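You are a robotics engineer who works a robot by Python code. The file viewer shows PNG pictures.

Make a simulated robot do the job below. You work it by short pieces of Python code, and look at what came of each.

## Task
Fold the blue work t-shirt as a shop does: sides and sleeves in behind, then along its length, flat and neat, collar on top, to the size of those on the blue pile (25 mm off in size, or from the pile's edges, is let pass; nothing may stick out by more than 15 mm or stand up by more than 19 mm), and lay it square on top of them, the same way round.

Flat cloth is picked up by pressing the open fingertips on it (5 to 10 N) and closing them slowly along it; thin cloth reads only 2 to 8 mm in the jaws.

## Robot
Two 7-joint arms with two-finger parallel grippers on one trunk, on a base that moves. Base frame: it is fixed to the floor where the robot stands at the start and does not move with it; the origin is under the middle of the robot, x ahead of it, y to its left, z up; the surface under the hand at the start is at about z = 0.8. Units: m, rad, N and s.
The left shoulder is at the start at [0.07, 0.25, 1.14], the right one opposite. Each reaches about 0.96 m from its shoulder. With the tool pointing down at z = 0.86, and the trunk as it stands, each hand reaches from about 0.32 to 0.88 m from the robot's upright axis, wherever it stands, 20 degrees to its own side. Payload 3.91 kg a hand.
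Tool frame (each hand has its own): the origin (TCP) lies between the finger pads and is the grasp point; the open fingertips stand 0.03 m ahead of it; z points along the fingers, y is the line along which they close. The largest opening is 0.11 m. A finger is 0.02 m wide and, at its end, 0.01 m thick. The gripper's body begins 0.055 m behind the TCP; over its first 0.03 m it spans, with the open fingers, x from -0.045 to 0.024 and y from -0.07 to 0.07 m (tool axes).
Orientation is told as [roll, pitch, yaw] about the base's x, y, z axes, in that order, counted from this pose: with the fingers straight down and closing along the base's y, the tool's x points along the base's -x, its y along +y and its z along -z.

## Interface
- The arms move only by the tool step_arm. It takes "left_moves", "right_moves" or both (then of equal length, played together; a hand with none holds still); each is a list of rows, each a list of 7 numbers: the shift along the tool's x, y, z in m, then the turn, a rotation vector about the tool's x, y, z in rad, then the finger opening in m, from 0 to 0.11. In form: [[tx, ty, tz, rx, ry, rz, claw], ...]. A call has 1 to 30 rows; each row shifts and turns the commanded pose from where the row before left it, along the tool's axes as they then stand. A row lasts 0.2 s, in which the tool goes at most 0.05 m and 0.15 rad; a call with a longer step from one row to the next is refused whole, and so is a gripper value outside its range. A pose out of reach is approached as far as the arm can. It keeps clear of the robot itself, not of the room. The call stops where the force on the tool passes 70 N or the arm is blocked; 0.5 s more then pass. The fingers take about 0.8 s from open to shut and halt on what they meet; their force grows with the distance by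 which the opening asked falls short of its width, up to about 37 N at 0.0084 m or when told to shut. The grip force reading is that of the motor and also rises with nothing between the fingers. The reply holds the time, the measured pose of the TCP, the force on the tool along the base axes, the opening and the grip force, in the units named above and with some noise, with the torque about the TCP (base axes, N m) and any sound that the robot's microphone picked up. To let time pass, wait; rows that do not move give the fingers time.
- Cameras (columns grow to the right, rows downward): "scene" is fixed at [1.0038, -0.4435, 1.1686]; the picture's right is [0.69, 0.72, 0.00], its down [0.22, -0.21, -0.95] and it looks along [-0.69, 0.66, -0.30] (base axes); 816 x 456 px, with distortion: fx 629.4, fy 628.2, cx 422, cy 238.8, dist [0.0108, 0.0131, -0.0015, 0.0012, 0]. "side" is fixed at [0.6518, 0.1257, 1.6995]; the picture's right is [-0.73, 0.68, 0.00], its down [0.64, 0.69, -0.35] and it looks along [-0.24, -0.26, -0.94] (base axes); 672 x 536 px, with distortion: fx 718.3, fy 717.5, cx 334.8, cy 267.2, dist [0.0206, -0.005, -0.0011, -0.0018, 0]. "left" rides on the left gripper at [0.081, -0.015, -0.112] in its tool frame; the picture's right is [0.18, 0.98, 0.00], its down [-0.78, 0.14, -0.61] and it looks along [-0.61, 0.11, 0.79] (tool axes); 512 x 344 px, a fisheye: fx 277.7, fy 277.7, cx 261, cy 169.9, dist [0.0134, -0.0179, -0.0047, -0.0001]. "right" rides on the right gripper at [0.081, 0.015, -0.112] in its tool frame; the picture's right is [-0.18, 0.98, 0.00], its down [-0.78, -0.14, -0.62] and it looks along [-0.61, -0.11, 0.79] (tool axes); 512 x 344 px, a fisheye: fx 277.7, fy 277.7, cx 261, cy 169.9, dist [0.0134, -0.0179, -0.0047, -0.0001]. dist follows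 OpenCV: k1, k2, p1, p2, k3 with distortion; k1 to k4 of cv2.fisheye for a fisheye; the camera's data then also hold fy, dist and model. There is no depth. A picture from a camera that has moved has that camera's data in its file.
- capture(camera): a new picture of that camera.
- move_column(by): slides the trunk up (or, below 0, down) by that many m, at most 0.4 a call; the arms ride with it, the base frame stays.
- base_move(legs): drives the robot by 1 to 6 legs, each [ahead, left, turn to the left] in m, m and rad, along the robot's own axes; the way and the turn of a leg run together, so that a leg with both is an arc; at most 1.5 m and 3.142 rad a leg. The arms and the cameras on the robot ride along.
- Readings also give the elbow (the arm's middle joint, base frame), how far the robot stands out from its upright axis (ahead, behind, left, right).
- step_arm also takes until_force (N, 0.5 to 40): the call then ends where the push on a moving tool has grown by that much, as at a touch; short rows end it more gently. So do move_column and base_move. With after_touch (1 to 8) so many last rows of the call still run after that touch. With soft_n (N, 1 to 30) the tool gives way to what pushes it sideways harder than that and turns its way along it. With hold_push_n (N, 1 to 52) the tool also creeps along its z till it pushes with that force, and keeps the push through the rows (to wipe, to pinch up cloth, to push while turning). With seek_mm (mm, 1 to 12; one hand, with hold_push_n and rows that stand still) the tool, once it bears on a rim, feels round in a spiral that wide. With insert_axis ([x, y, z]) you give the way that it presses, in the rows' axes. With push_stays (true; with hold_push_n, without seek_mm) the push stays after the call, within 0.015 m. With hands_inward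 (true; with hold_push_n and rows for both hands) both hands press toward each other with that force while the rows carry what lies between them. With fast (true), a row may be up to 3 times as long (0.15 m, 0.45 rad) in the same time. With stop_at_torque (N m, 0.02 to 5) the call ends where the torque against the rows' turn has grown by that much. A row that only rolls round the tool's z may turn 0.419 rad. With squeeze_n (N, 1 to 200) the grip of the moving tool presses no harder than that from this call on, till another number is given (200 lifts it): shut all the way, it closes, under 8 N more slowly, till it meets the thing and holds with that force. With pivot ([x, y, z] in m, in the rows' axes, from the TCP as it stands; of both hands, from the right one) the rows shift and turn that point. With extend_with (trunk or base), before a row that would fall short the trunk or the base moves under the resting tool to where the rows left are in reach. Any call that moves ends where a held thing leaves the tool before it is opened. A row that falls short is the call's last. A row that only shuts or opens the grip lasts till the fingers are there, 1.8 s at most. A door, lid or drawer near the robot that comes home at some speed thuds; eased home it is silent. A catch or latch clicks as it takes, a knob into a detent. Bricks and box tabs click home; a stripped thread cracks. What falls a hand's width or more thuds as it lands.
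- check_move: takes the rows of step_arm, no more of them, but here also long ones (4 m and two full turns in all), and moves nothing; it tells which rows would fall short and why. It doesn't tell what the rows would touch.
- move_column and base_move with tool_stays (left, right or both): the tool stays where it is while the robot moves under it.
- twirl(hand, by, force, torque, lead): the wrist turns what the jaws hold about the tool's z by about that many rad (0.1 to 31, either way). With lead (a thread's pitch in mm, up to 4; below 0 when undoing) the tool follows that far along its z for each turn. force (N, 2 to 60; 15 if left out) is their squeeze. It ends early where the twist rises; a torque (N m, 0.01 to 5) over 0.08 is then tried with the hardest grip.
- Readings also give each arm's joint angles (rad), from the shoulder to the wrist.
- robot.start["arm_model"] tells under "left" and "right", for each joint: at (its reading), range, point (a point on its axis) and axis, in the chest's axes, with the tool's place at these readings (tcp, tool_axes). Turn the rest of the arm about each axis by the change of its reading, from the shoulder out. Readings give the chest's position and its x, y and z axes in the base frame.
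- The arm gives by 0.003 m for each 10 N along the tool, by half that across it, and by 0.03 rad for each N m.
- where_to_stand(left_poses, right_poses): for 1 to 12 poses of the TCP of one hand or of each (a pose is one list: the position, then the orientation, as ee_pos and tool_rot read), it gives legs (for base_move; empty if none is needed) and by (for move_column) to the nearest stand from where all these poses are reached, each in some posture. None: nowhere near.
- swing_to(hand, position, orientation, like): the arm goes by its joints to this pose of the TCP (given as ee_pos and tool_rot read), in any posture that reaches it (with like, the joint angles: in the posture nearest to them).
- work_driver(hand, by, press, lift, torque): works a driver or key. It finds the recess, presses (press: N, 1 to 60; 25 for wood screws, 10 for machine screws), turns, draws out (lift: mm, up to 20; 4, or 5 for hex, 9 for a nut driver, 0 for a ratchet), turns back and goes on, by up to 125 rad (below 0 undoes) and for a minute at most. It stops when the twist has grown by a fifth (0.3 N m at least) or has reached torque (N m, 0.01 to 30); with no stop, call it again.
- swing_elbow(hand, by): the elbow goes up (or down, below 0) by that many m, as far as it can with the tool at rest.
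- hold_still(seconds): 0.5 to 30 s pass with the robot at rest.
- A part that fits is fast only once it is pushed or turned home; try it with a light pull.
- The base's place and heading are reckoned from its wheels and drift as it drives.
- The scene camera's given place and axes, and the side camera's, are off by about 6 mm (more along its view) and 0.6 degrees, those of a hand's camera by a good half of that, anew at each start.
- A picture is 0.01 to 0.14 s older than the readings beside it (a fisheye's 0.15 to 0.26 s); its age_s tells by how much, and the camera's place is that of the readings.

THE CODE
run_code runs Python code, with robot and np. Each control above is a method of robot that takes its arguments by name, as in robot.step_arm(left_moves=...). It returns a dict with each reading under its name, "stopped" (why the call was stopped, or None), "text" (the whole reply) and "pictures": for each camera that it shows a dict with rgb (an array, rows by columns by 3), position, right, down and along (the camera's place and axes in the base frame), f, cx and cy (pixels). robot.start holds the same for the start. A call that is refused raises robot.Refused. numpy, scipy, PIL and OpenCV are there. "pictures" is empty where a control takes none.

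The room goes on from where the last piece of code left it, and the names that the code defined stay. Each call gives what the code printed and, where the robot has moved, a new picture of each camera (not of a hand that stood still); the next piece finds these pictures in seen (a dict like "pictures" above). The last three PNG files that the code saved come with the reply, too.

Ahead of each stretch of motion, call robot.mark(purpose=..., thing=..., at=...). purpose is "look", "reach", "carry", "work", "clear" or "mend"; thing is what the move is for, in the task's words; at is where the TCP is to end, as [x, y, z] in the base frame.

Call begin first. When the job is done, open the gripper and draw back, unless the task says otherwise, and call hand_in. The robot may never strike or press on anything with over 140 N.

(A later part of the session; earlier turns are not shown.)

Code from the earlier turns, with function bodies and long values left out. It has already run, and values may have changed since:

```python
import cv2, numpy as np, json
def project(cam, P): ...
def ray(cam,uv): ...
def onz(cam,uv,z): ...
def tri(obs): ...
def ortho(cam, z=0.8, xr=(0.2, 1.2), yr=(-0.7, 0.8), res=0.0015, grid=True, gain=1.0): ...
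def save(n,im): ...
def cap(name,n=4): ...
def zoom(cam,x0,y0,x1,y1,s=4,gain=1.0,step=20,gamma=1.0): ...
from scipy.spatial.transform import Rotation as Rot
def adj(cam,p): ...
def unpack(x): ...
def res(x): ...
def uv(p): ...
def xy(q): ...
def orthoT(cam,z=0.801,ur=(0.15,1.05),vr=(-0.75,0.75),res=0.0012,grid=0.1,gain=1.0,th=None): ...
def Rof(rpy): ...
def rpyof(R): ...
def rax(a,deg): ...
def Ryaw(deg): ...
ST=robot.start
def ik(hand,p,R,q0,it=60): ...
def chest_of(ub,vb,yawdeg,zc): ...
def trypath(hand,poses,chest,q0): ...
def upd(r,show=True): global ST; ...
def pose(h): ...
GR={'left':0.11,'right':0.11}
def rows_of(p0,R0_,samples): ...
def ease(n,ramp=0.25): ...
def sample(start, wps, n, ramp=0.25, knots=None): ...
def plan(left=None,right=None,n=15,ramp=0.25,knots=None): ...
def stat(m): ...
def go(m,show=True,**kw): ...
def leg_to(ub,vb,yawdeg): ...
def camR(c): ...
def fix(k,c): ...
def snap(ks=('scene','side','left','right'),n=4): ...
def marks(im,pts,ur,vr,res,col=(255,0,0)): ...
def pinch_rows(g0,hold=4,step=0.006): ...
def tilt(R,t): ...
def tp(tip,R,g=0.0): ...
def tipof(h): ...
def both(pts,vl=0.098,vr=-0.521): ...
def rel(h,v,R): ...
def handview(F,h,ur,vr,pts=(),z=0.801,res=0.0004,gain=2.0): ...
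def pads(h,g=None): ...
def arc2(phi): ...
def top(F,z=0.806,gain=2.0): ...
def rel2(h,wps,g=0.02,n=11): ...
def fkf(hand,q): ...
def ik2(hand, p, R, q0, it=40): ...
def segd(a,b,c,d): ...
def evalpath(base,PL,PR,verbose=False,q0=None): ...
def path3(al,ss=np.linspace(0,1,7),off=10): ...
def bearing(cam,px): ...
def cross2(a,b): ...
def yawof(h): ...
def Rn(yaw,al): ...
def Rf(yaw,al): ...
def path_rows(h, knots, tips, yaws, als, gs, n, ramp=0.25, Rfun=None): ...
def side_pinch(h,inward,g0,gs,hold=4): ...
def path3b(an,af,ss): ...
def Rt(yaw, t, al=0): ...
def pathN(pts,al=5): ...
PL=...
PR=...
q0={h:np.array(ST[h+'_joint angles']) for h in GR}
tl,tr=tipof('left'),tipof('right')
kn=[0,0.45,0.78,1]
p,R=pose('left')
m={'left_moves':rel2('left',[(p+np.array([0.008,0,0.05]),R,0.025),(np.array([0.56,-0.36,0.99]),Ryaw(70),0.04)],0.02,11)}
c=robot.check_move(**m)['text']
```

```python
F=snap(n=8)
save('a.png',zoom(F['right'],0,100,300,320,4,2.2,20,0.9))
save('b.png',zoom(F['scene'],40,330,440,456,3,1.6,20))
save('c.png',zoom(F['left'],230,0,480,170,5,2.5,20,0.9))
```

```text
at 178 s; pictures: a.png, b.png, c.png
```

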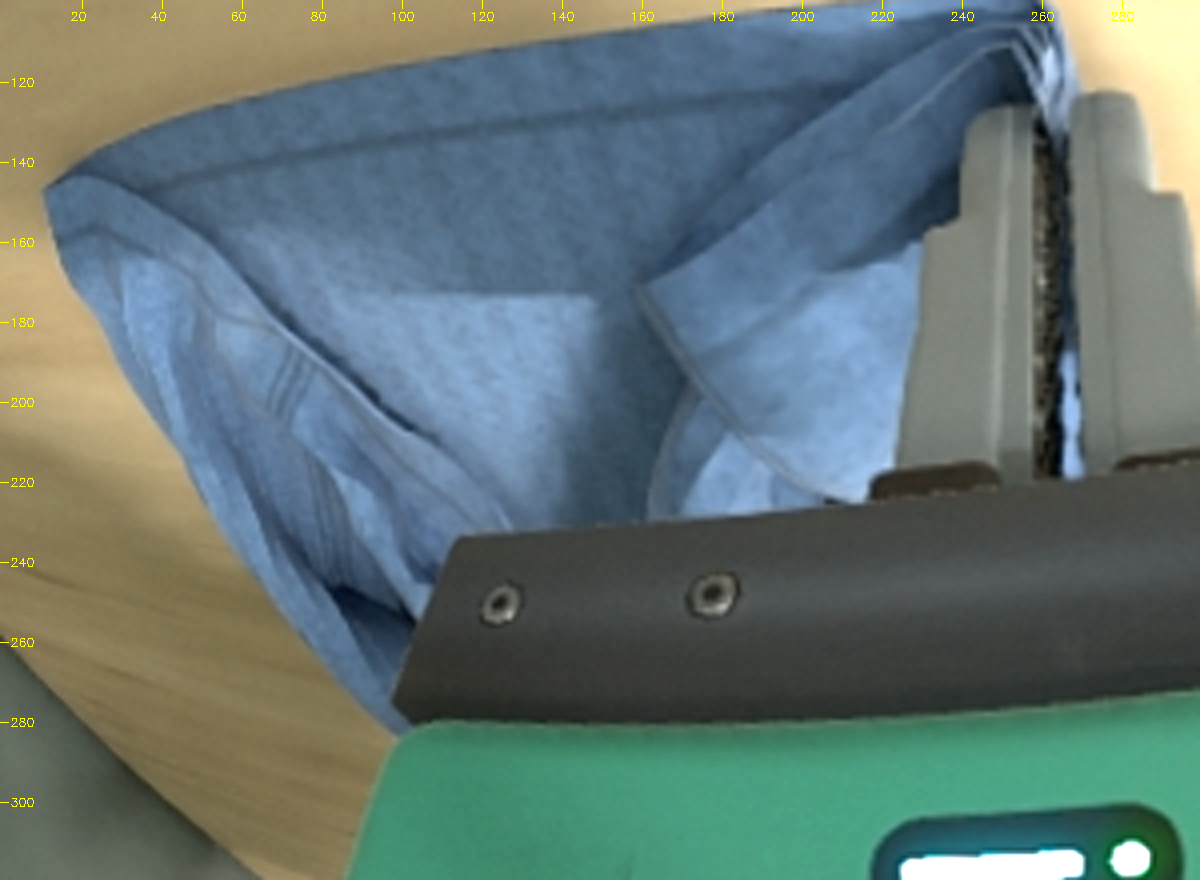

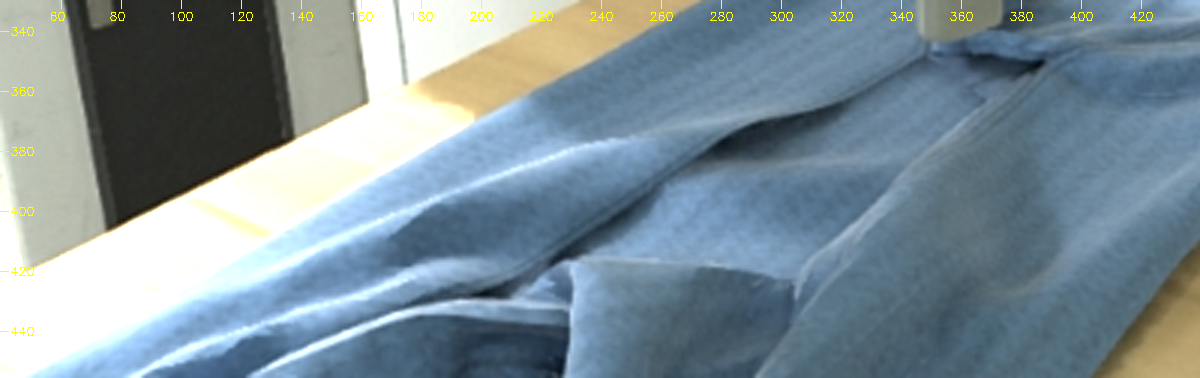

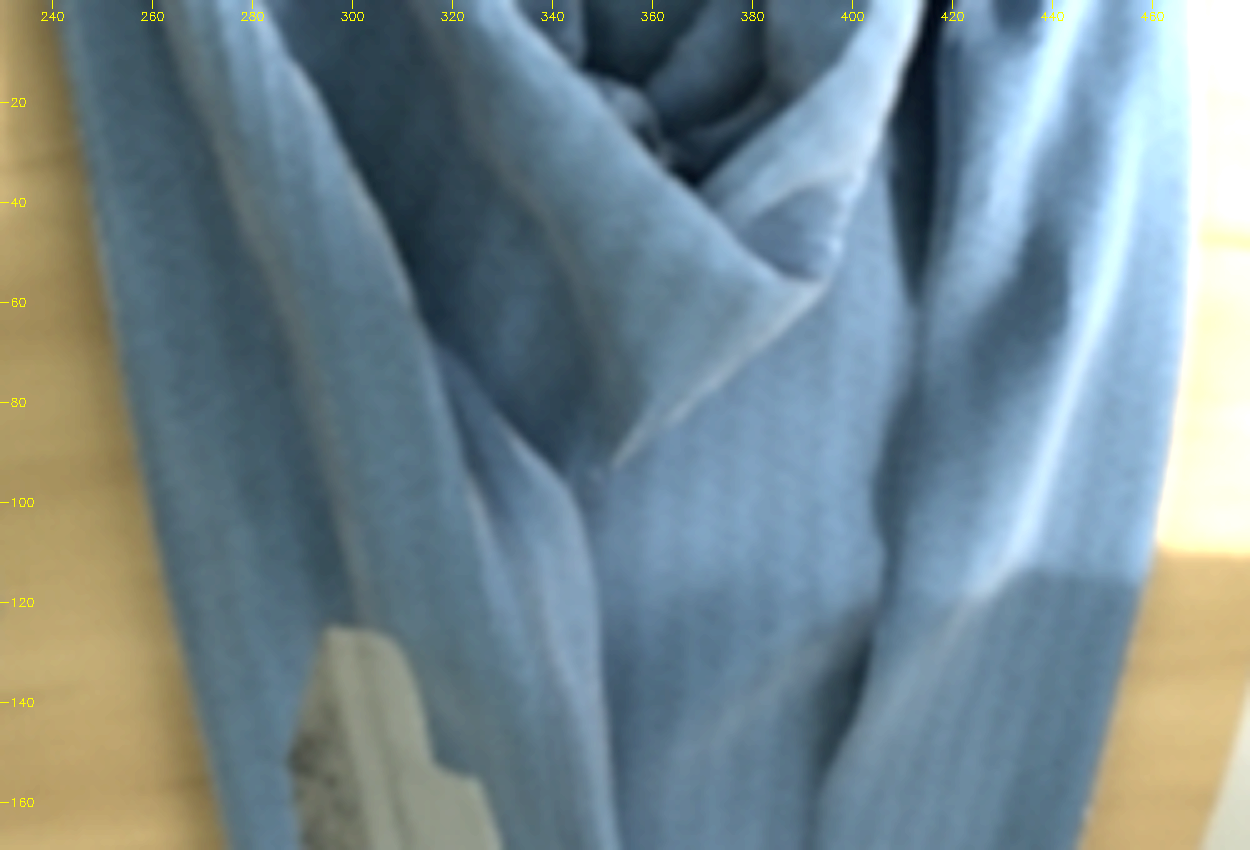

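```python
for z in (0.802,0.808,0.815):
    print(z,[np.round(uv(onz(F['right'],p,z))[:2],3) for p in [(12,146),(50,160),(76,187),(70,204),(82,238),(100,208),(127,230),(159,171),(162,225)]])
save('a.png',orthoT(F['right'],z=0.806,ur=(0.26,0.62),vr=(-0.60,-0.28),res=0.0004,grid=0.02,gain=2.2))
```

```text
0.802 [array([[ 0.571, -0.528,  0.802]]), array([[ 0.514, -0.508,  0.802]]), array([[ 0.497, -0.475,  0.802]]), array([[ 0.523, -0.451,  0.802]]), array([[ 0.545, -0.393,  0.802]]), array([[ 0.481, -0.449,  0.802]]), array([[ 0.462, -0.418,  0.802]]), array([[ 0.396, -0.493,  0.802]]), array([[ 0.416, -0.43 ,  0.802]])]
0.808 [array([[ 0.56 , -0.532,  0.808]]), array([[ 0.505, -0.512,  0.808]]), array([[ 0.489, -0.481,  0.808]]), array([[ 0.514, -0.458,  0.808]]), array([[ 0.535, -0.402,  0.808]]), array([[ 0.473, -0.455,  0.808]]), array([[ 0.455, -0.426,  0.808]]), array([[ 0.392, -0.497,  0.808]]), array([[ 0.411, -0.437,  0.808]])]
0.815 [array([[ 0.547, -0.535,  0.815]]), array([[ 0.495, -0.517,  0.815]]), array([[ 0.48 , -0.487,  0.815]]), array([[ 0.503, -0.465,  0.815]]), array([[ 0.523, -0.412,  0.815]]), array([[ 0.464, -0.463,  0.815]]), array([[ 0.447, -0.435,  0.815]]), array([[ 0.388, -0.503,  0.815]]), array([[ 0.406, -0.446,  0.815]])]
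at 178 s; pictures: a.png
```

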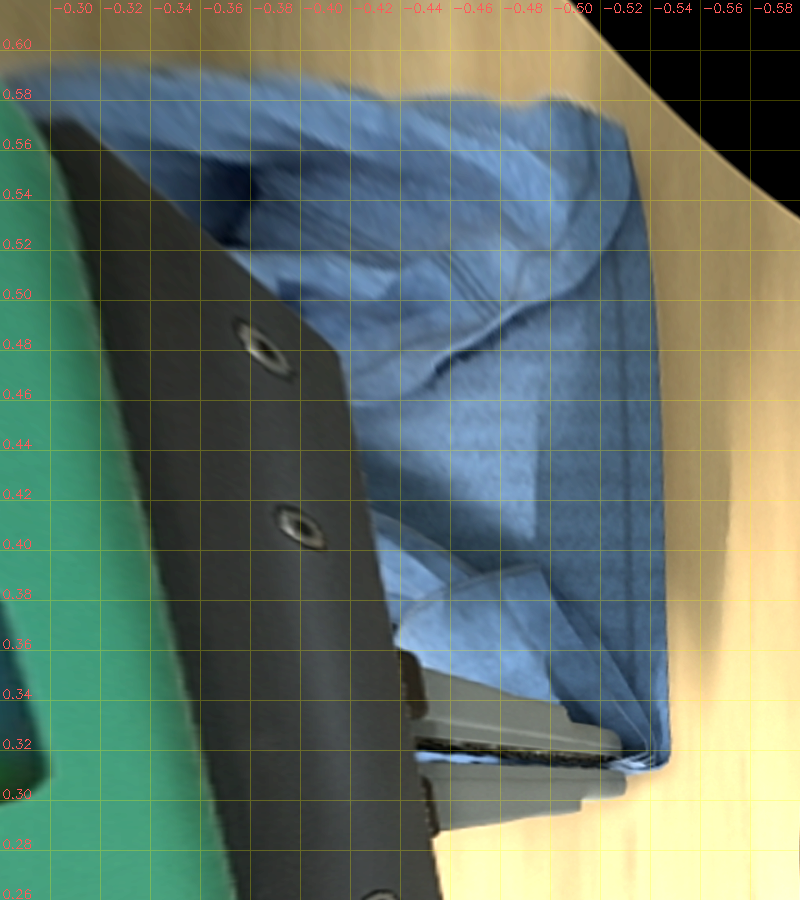

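```python
print([j['range'] for j in robot.start['arm_model']['left']['joints']] if 'joints' in robot.start['arm_model']['left'] else robot.start['arm_model']['left'].keys())
q0={h:np.array(ST[h+'_joint angles']) for h in GR}
PL=[tp((0.5,-0.471,0.85),Ryaw(37)),tp((0.5,-0.471,0.80),Ryaw(37)),tp((0.58,-0.48,0.86),Rn(55,10)),tp((0.665,-0.485,0.83),Rn(70,20)),tp((0.62,-0.51,0.88),Rn(75,10)),tp((0.55,-0.535,0.89),Rn(80,0)),tp((0.47,-0.535,0.81),Rn(85,0))]
PR=[pose('right')+(0,)]*len(PL)
for cz in (1.41,1.36,1.32): print(cz,evalpath((0.003,-0.222,-27,cz),PL,PR,False,q0))
robot.mark(purpose='mend',thing='blue work t-shirt (far seam end at the hem)',at=[float(x) for x in xy([0.5,-0.471,0.885])])
m=plan(left=[tp((0.5,-0.471,0.855),Ryaw(37),0.035)],n=8)
stat(m); c=robot.check_move(**m)['text']; print(c)
if 'every row is in reach' in c:
    go(m)
    F=snap(); save('a.png',handview(F,'left',(0.36,0.62),(-0.60,-0.32),pads('left'),res=0.0003,z=0.805))
```

```text
dict_keys(['at', 'range', 'point', 'axis', 'slides', 'tcp', 'tool_axes'])
1.41 (np.float64(0.00035815035085126054), np.float64(0.15853080160774724), np.float64(0.24549761192080755), {'left': array([2.36, 2.3 , 3.12]), 'right': array([-0.62, -0.62, -0.62])})
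1.36 (np.float64(0.0003968852151945474), np.float64(0.15858068004208412), np.float64(0.2481372483873969), {'left': array([2.4 , 2.36, 3.19]), 'right': array([-0.61, -0.61, -0.61])})
1.32 (np.float64(0.0003055069656727461), np.float64(0.1585975929102353), np.float64(0.2413360513764067), {'left': array([2.42, 2.39, 3.23]), 'right': array([-0.6, -0.6, -0.6])})
left_moves 8 max step 0.027 m 0.097 rad
every row is in reach
t 179.6 stopped: None
  left uvz [ 0.4998 -0.4708  0.8854] rpy [-0.1  0.1 53.7] F [0.1 0.1 0.1] open 0.0352 grip 0.1 q [ 1.23  0.17 -1.99  1.31  1.33 -1.03  2.4 ]
  right uvz [ 0.3115 -0.5248  0.8393] rpy [ -4.9   0.4 111.6] F [-0.4  0.6  0.8] open 0.0035 grip 37.1 q [ 0.98  0.59 -1.92  1.8   0.77 -1.05 -0.6 ]
  base [0.068, -0.2157, -0.176] chest [0.0702, -0.2147, 1.4086]
at 180 s; pictures: scene, left, side, a.png
```

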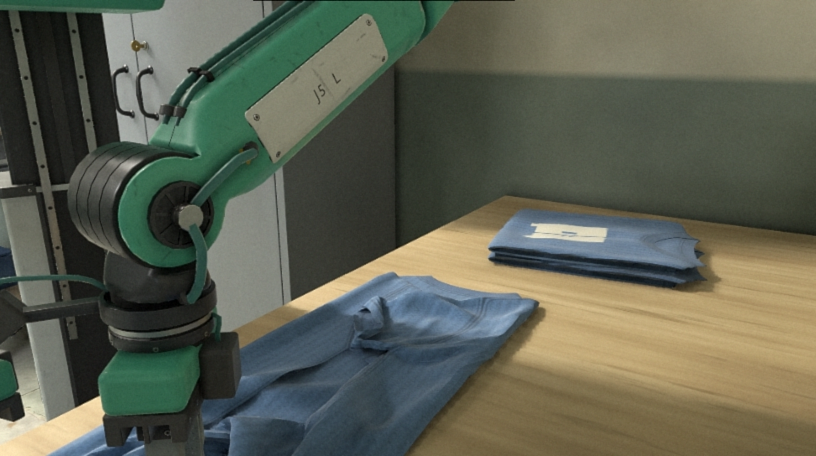

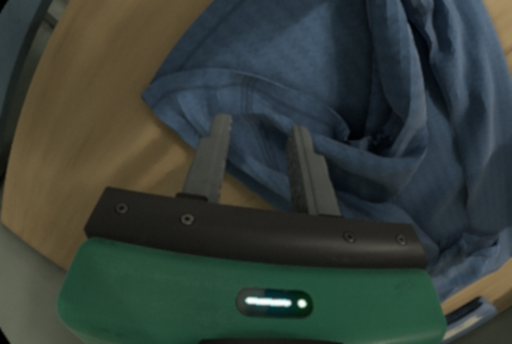

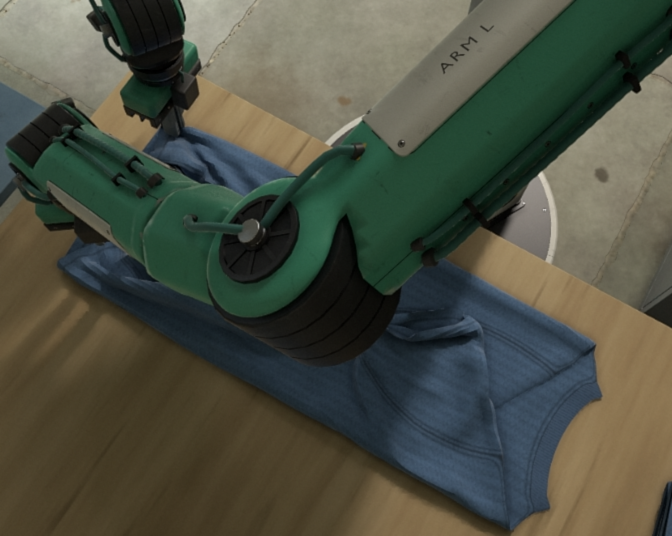

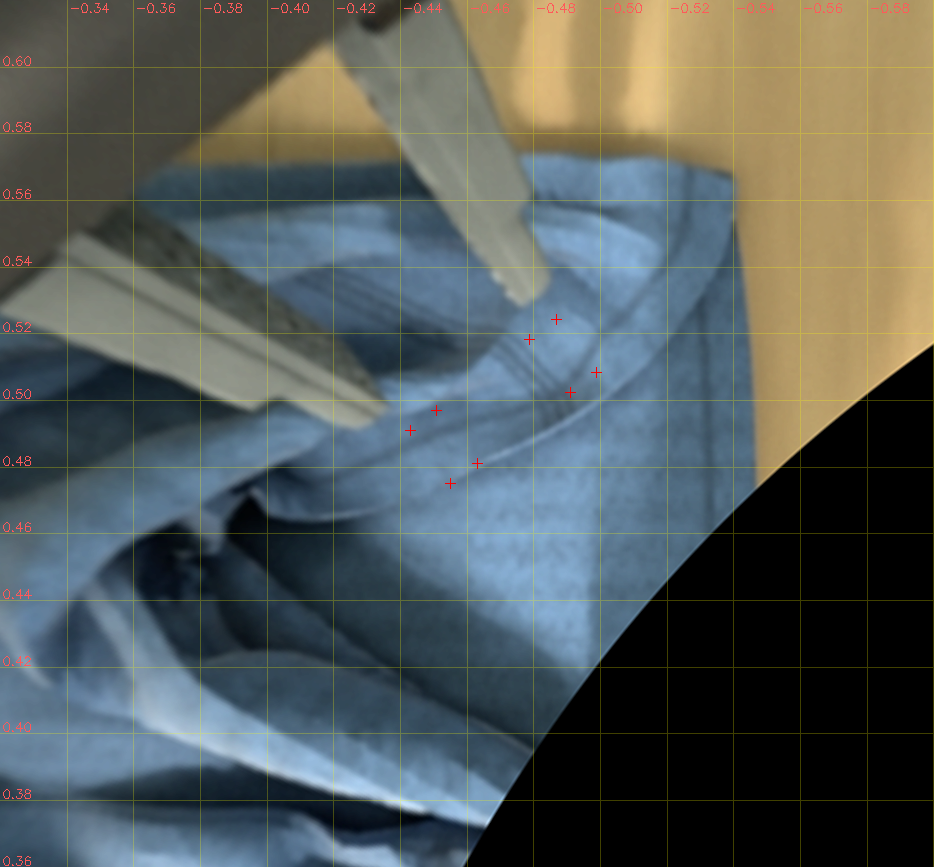

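```python
print(robot.start['arm_model']['left']['range'])
robot.mark(purpose='mend',thing='blue work t-shirt (pinch the far seam end)',at=[float(x) for x in xy([0.507,-0.477,0.83])])
m=plan(left=[tp((0.507,-0.477,0.83),Ryaw(34),0.034),tp((0.507,-0.477,0.815),Ryaw(34),0.034)],n=4,ramp=0)
go(m,False)
r=go({'left_moves':[[0,0,0.004,0,0,0,0.034]]*6},until_force=3)
r=go({'left_moves':pinch_rows(0.034,3)},hold_push_n=6)
print(tipof('left'))
F=snap(['left','right']); save('a.png',np.hstack([zoom(F['left'],130,30,400,220,3,2.0,0),zoom(F['right'],0,90,270,280,3,2.0,0)]))
```

```text
[[-1.15192, 2.96706], [-0.40143, 2.56563], [-2.56563, 2.56563], [0.03491, 2.51327], [-2.86234, 2.86234], [-2.00713, 2.00713], [-3.00197, 3.00197]]
t 183.0 stopped: stopped in row 6 (left hand): the force on the tool changed by as much as was asked; the commanded pose now lies on the row's line, as far along as the tool got
  left uvz [ 0.5076 -0.4774  0.8308] rpy [ 0.3 -0.1 50.3] F [-0.2 -0.2  1.6] open 0.0343 grip 0.1 q [ 1.14  0.1  -2.01  1.12  1.34 -0.98  2.24]
  right uvz [ 0.3115 -0.5248  0.8392] rpy [ -4.9   0.4 111.6] F [-0.5  0.6  0.9] open 0.0035 grip 37.4 q [ 0.98  0.59 -1.92  1.8   0.77 -1.05 -0.6 ]
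  base [0.068, -0.2157, -0.176] chest [0.0701, -0.2147, 1.4088]
t 186.3 stopped: None
  left uvz [ 0.5077 -0.4774  0.8298] rpy [ 0.3  0.2 50.3] F [-1.4  1.5  6.8] open 0.0022 grip 36.4 q [ 1.14  0.1  -2.    1.11  1.34 -0.98  2.23]
  right uvz [ 0.3115 -0.5248  0.8396] rpy [ -5.    0.4 111.6] F [-0.5  0.4  0.7] open 0.0035 grip 36.8 q [ 0.98  0.59 -1.92  1.8   0.77 -1.05 -0.6 ]
  base [0.068, -0.2157, -0.176] chest [0.0698, -0.2146, 1.4086]
[ 0.50754743 -0.47730326  0.79980061]
at 187 s; pictures: scene, left, side, a.png
```

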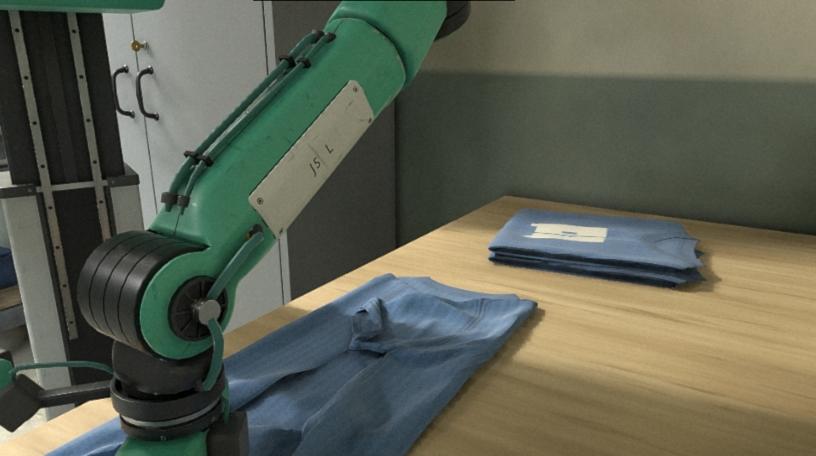

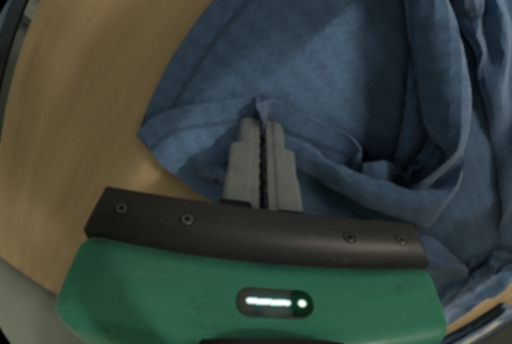

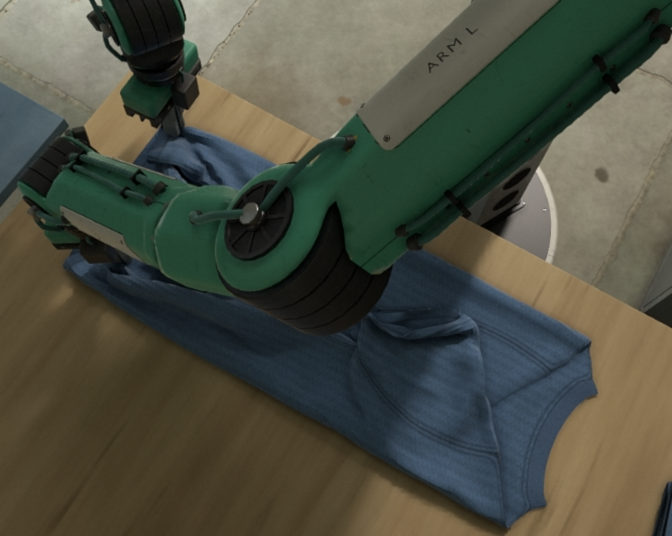

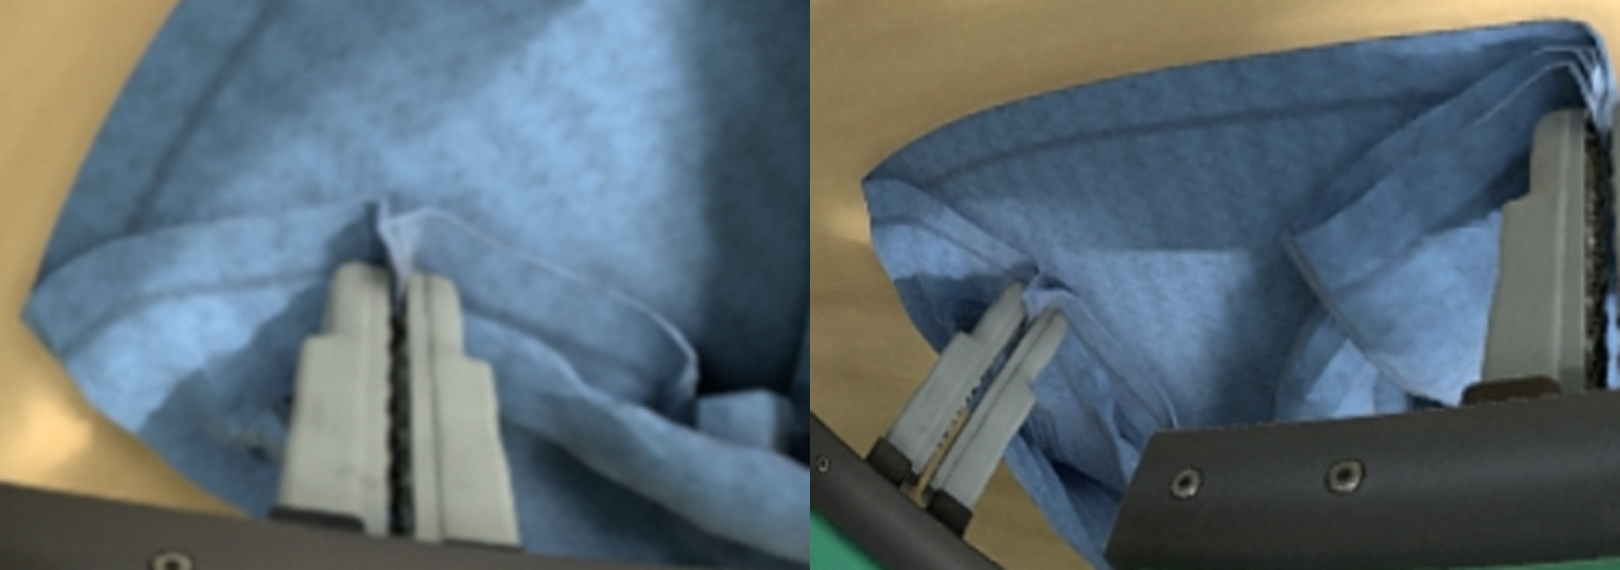

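```python
robot.mark(purpose='mend',thing='blue work t-shirt (draw the back panel out by its seam)',at=[float(x) for x in xy([0.55,-0.485,0.885])])
m=plan(left=[tp((0.515,-0.479,0.83),Rn(38,2)),tp((0.55,-0.485,0.858),Rn(48,6))],n=7)
go(m)
F=snap(['left','right']); save('a.png',np.hstack([zoom(F['left'],130,0,440,220,2.5,2.0,0),zoom(F['right'],0,70,290,290,2.5,2.0,0)]))
```

```text
t 188.8 stopped: None
  left uvz [ 0.5463 -0.4854  0.8867] rpy [-4.9 -4.3 64.6] F [ 0.  -0.2 -0.1] open 0.0022 grip 36.5 q [ 1.24  0.14 -1.98  1.2   1.26 -1.04  2.56]
  right uvz [ 0.3116 -0.5248  0.8397] rpy [ -4.9   0.4 111.6] F [-0.5  0.5  0.7] open 0.0035 grip 37.1 q [ 0.98  0.59 -1.92  1.8   0.77 -1.05 -0.6 ]
  base [0.068, -0.2157, -0.176] chest [0.0704, -0.2148, 1.4087]
at 189 s; pictures: scene, left, side, a.png
```

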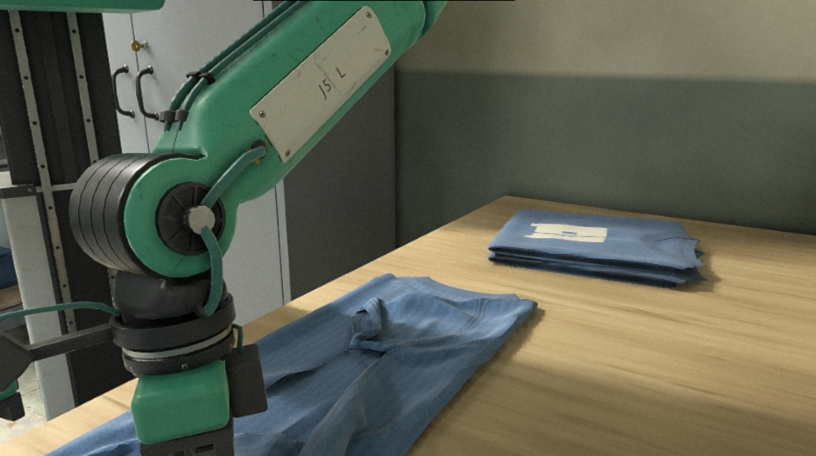

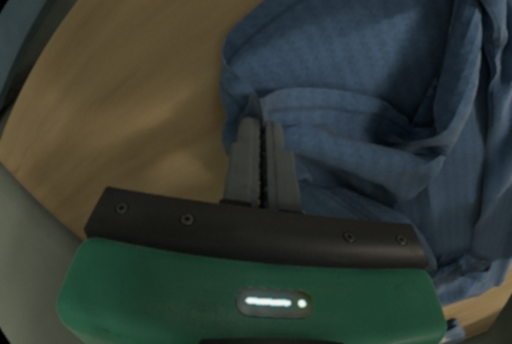

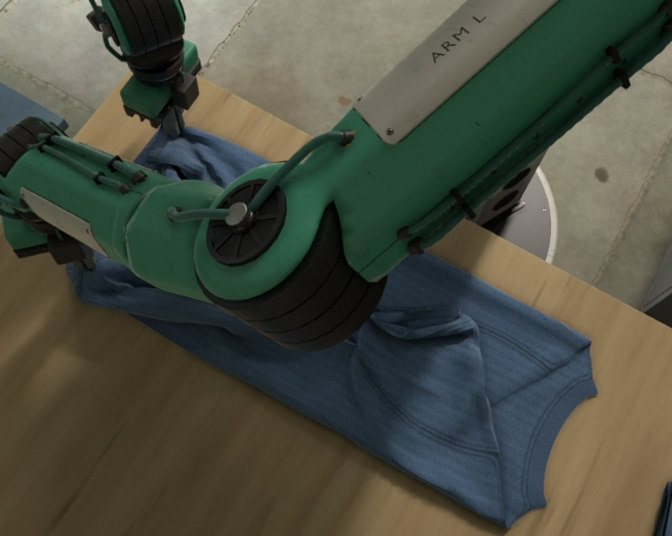

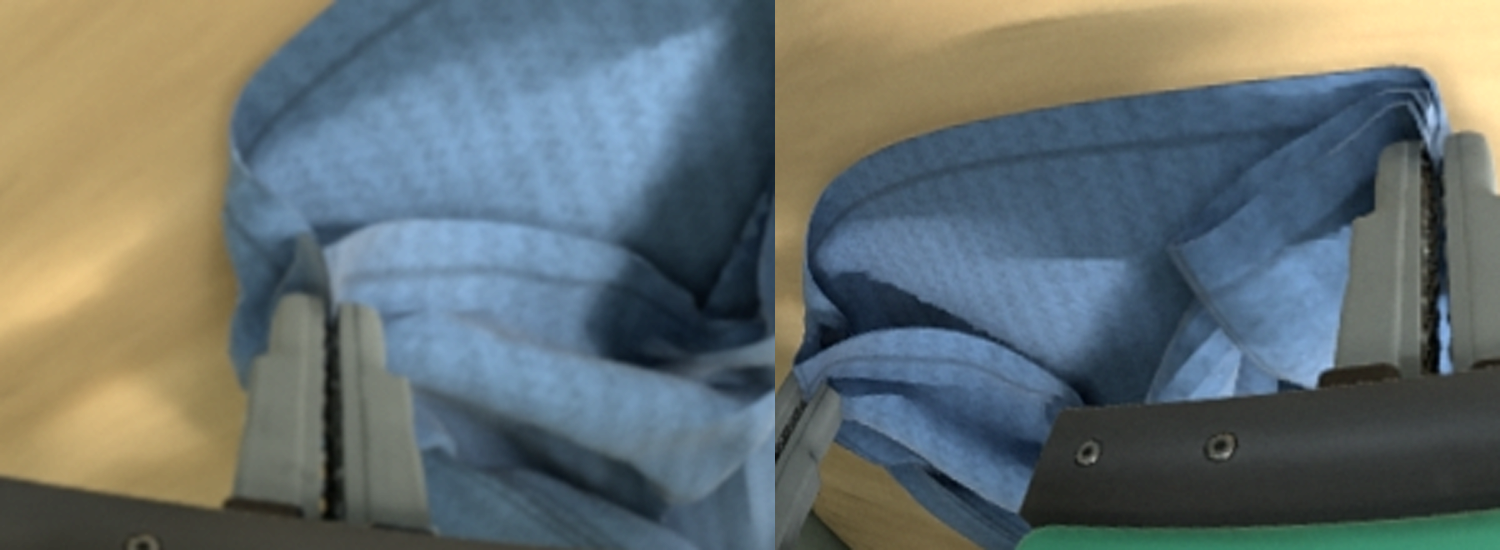

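```python
robot.mark(purpose='mend',thing='blue work t-shirt (draw the back panel out by its seam)',at=[float(x) for x in xy([0.635,-0.497,0.875])])
m=plan(left=[tp((0.60,-0.492,0.862),Rn(55,12)),tp((0.645,-0.497,0.845),Rn(60,18))],n=8)
c=robot.check_move(**m)['text']; print(c)
if 'every row is in reach' in c:
    go(m)
    F=snap(); save('a.png',np.hstack([zoom(F['left'],130,0,480,220,2.5,2.0,0),zoom(F['right'],0,70,290,290,2.5,2.0,0)])); save('b.png',top(F))
```

```text
every row is in reach
t 191.3 stopped: None
  left uvz [ 0.6357 -0.4964  0.873 ] rpy [-15.6  -8.6  77.7] F [-0.5  0.1  0.1] open 0.0022 grip 36.5 q [ 1.2   0.07 -2.    0.94  1.13 -0.98  2.69]
  right uvz [ 0.3117 -0.5248  0.8396] rpy [ -5.    0.4 111.6] F [-0.3  0.3  0.6] open 0.0035 grip 37.3 q [ 0.98  0.59 -1.92  1.8   0.77 -1.05 -0.6 ]
  base [0.068, -0.2157, -0.176] chest [0.0706, -0.2148, 1.4088]
at 192 s; pictures: scene, left, side, a.png, b.png
```

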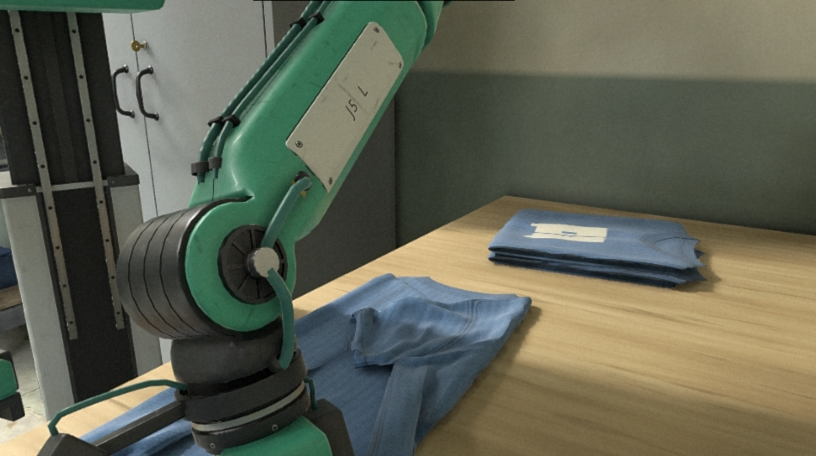

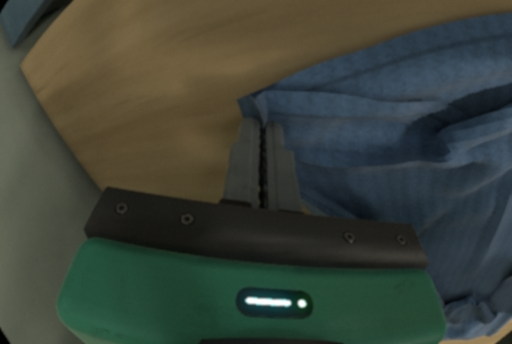

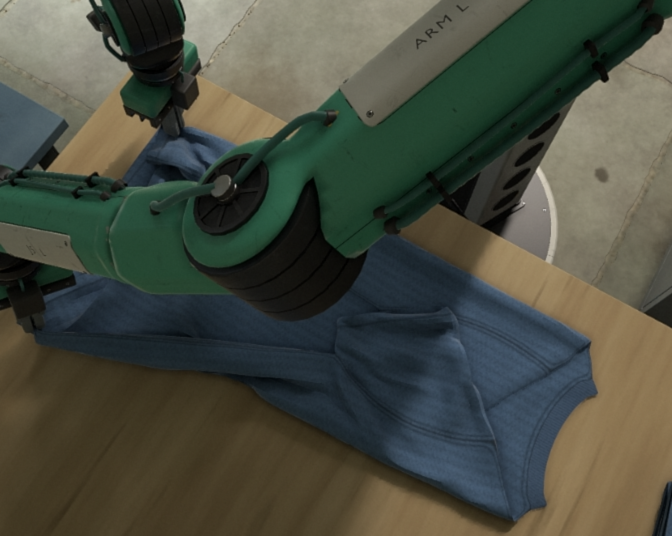

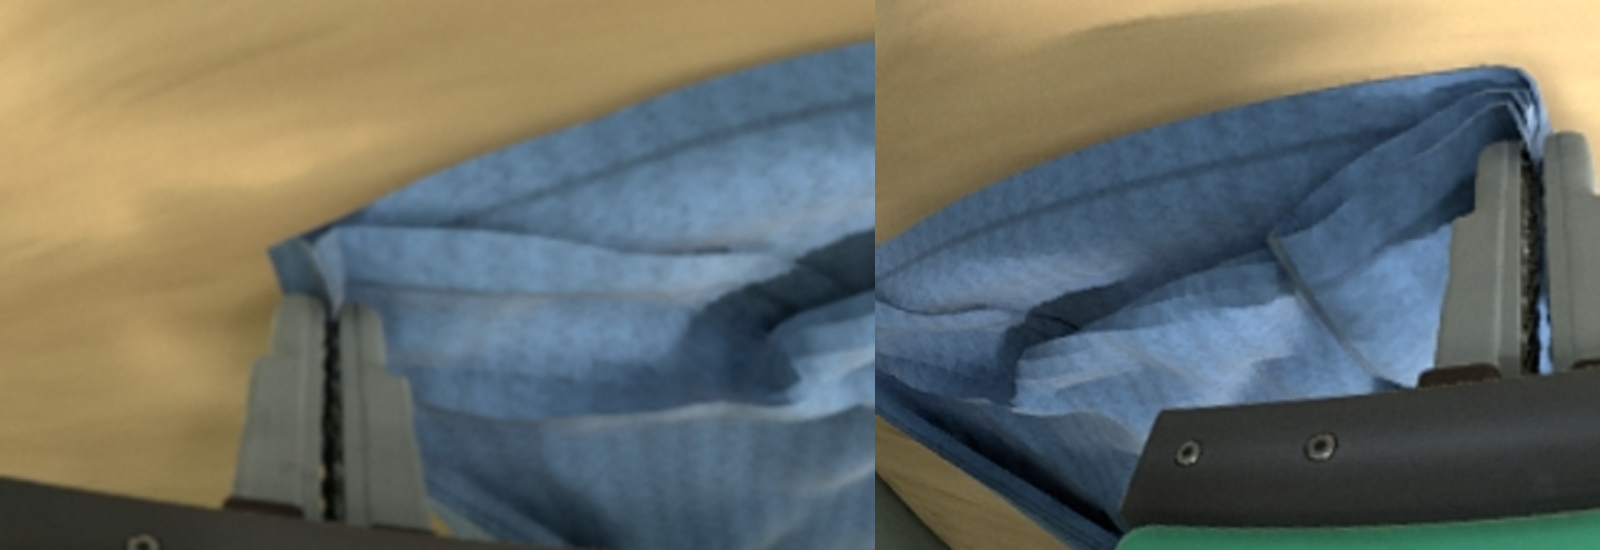

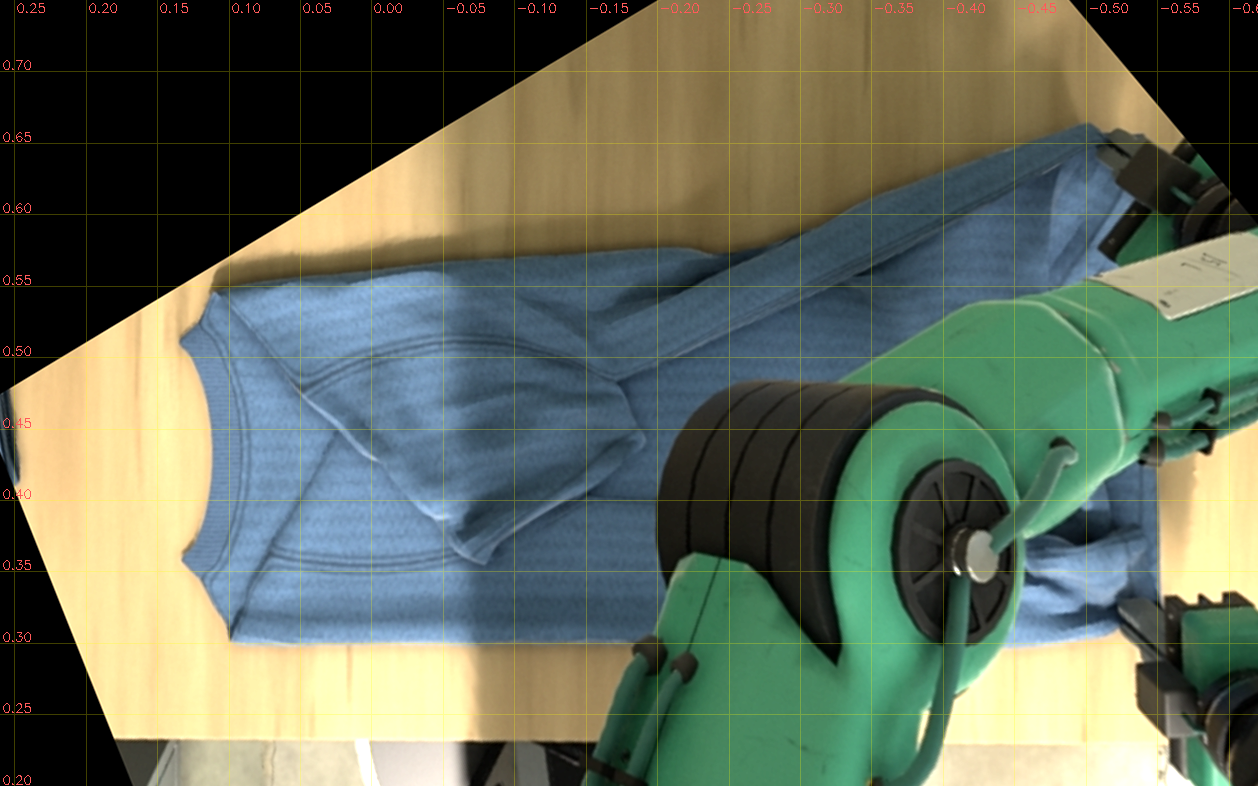

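```python
save('a.png',orthoT(F['left'],z=0.808,ur=(0.26,0.70),vr=(-0.60,-0.2),res=0.0005,grid=0.02,gain=2.2))
save('b.png',orthoT(F['right'],z=0.808,ur=(0.26,0.70),vr=(-0.60,-0.2),res=0.0005,grid=0.02,gain=2.2))
save('c.png',zoom(F['scene'],200,260,560,456,4,1.5,20))
```

```text
at 192 s; pictures: a.png, b.png, c.png
```

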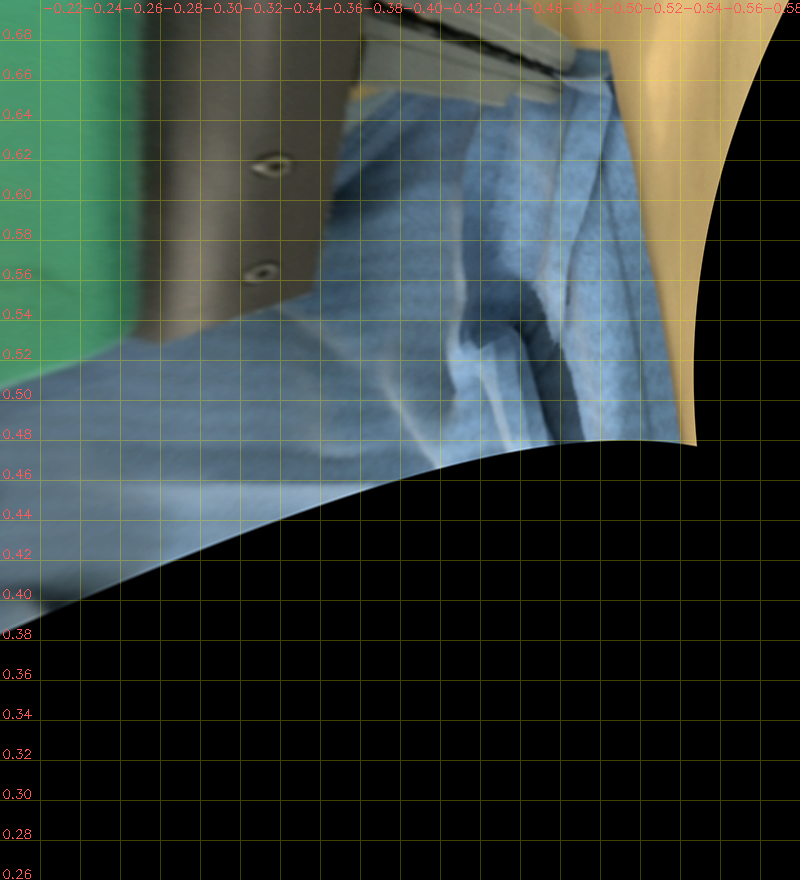

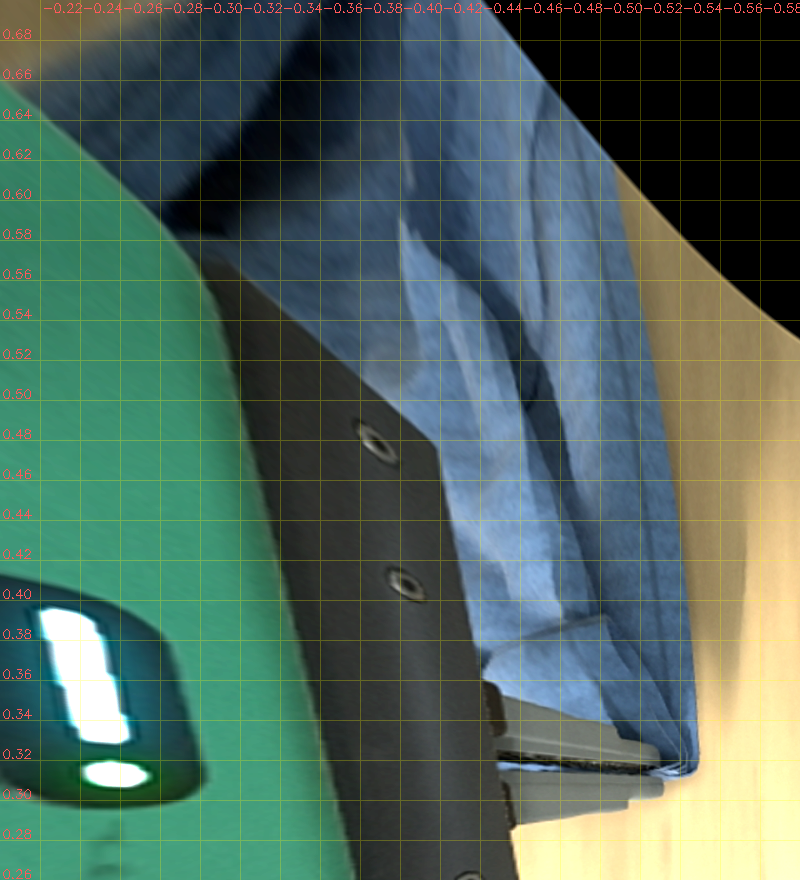

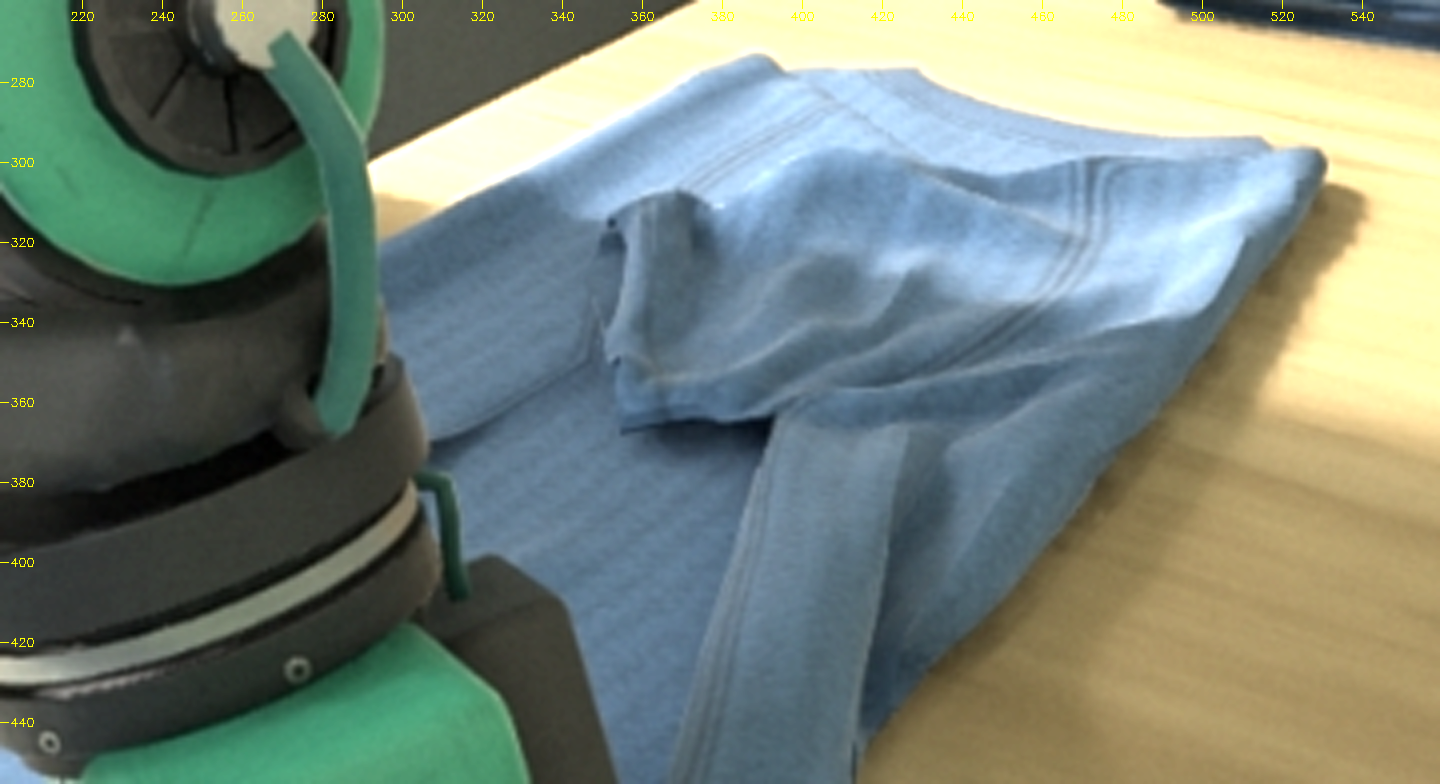

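```python
robot.mark(purpose='mend',thing='blue work t-shirt (draw the hem taut)',at=[float(x) for x in xy([0.647,-0.497,0.895])])
m=plan(left=[tp((0.657,-0.497,0.868),Rn(62,20))],right=[tp((0.295,-0.521,0.85),Rn(95,0))],n=6)
c=robot.check_move(**m)['text']; print(c)
if 'every row is in reach' in c:
    go(m)
    F=snap(); save('a.png',np.hstack([zoom(F['left'],130,0,512,220,2.5,2.0,0),zoom(F['right'],0,70,290,290,2.5,2.0,0)])); save('b.png',top(F))
```

```text
every row is in reach
t 193.2 stopped: None
  left uvz [ 0.6458 -0.4971  0.8957] rpy [-17.7  -9.3  80. ] F [-1.7  0.1 -0.4] open 0.0022 grip 36.8 q [ 1.25  0.08 -2.01  0.99  1.12 -1.01  2.76]
  right uvz [ 0.2953 -0.5212  0.8803] rpy [-1.000e-01 -1.000e-01  1.116e+02] F [ 1.8  0.5 -0.2] open 0.0035 grip 36.7 q [ 1.03  0.62 -1.91  1.9   0.88 -1.16 -0.61]
  base [0.068, -0.2157, -0.176] chest [0.0707, -0.215, 1.409]
at 194 s; pictures: scene, right, left, side, a.png, b.png
```

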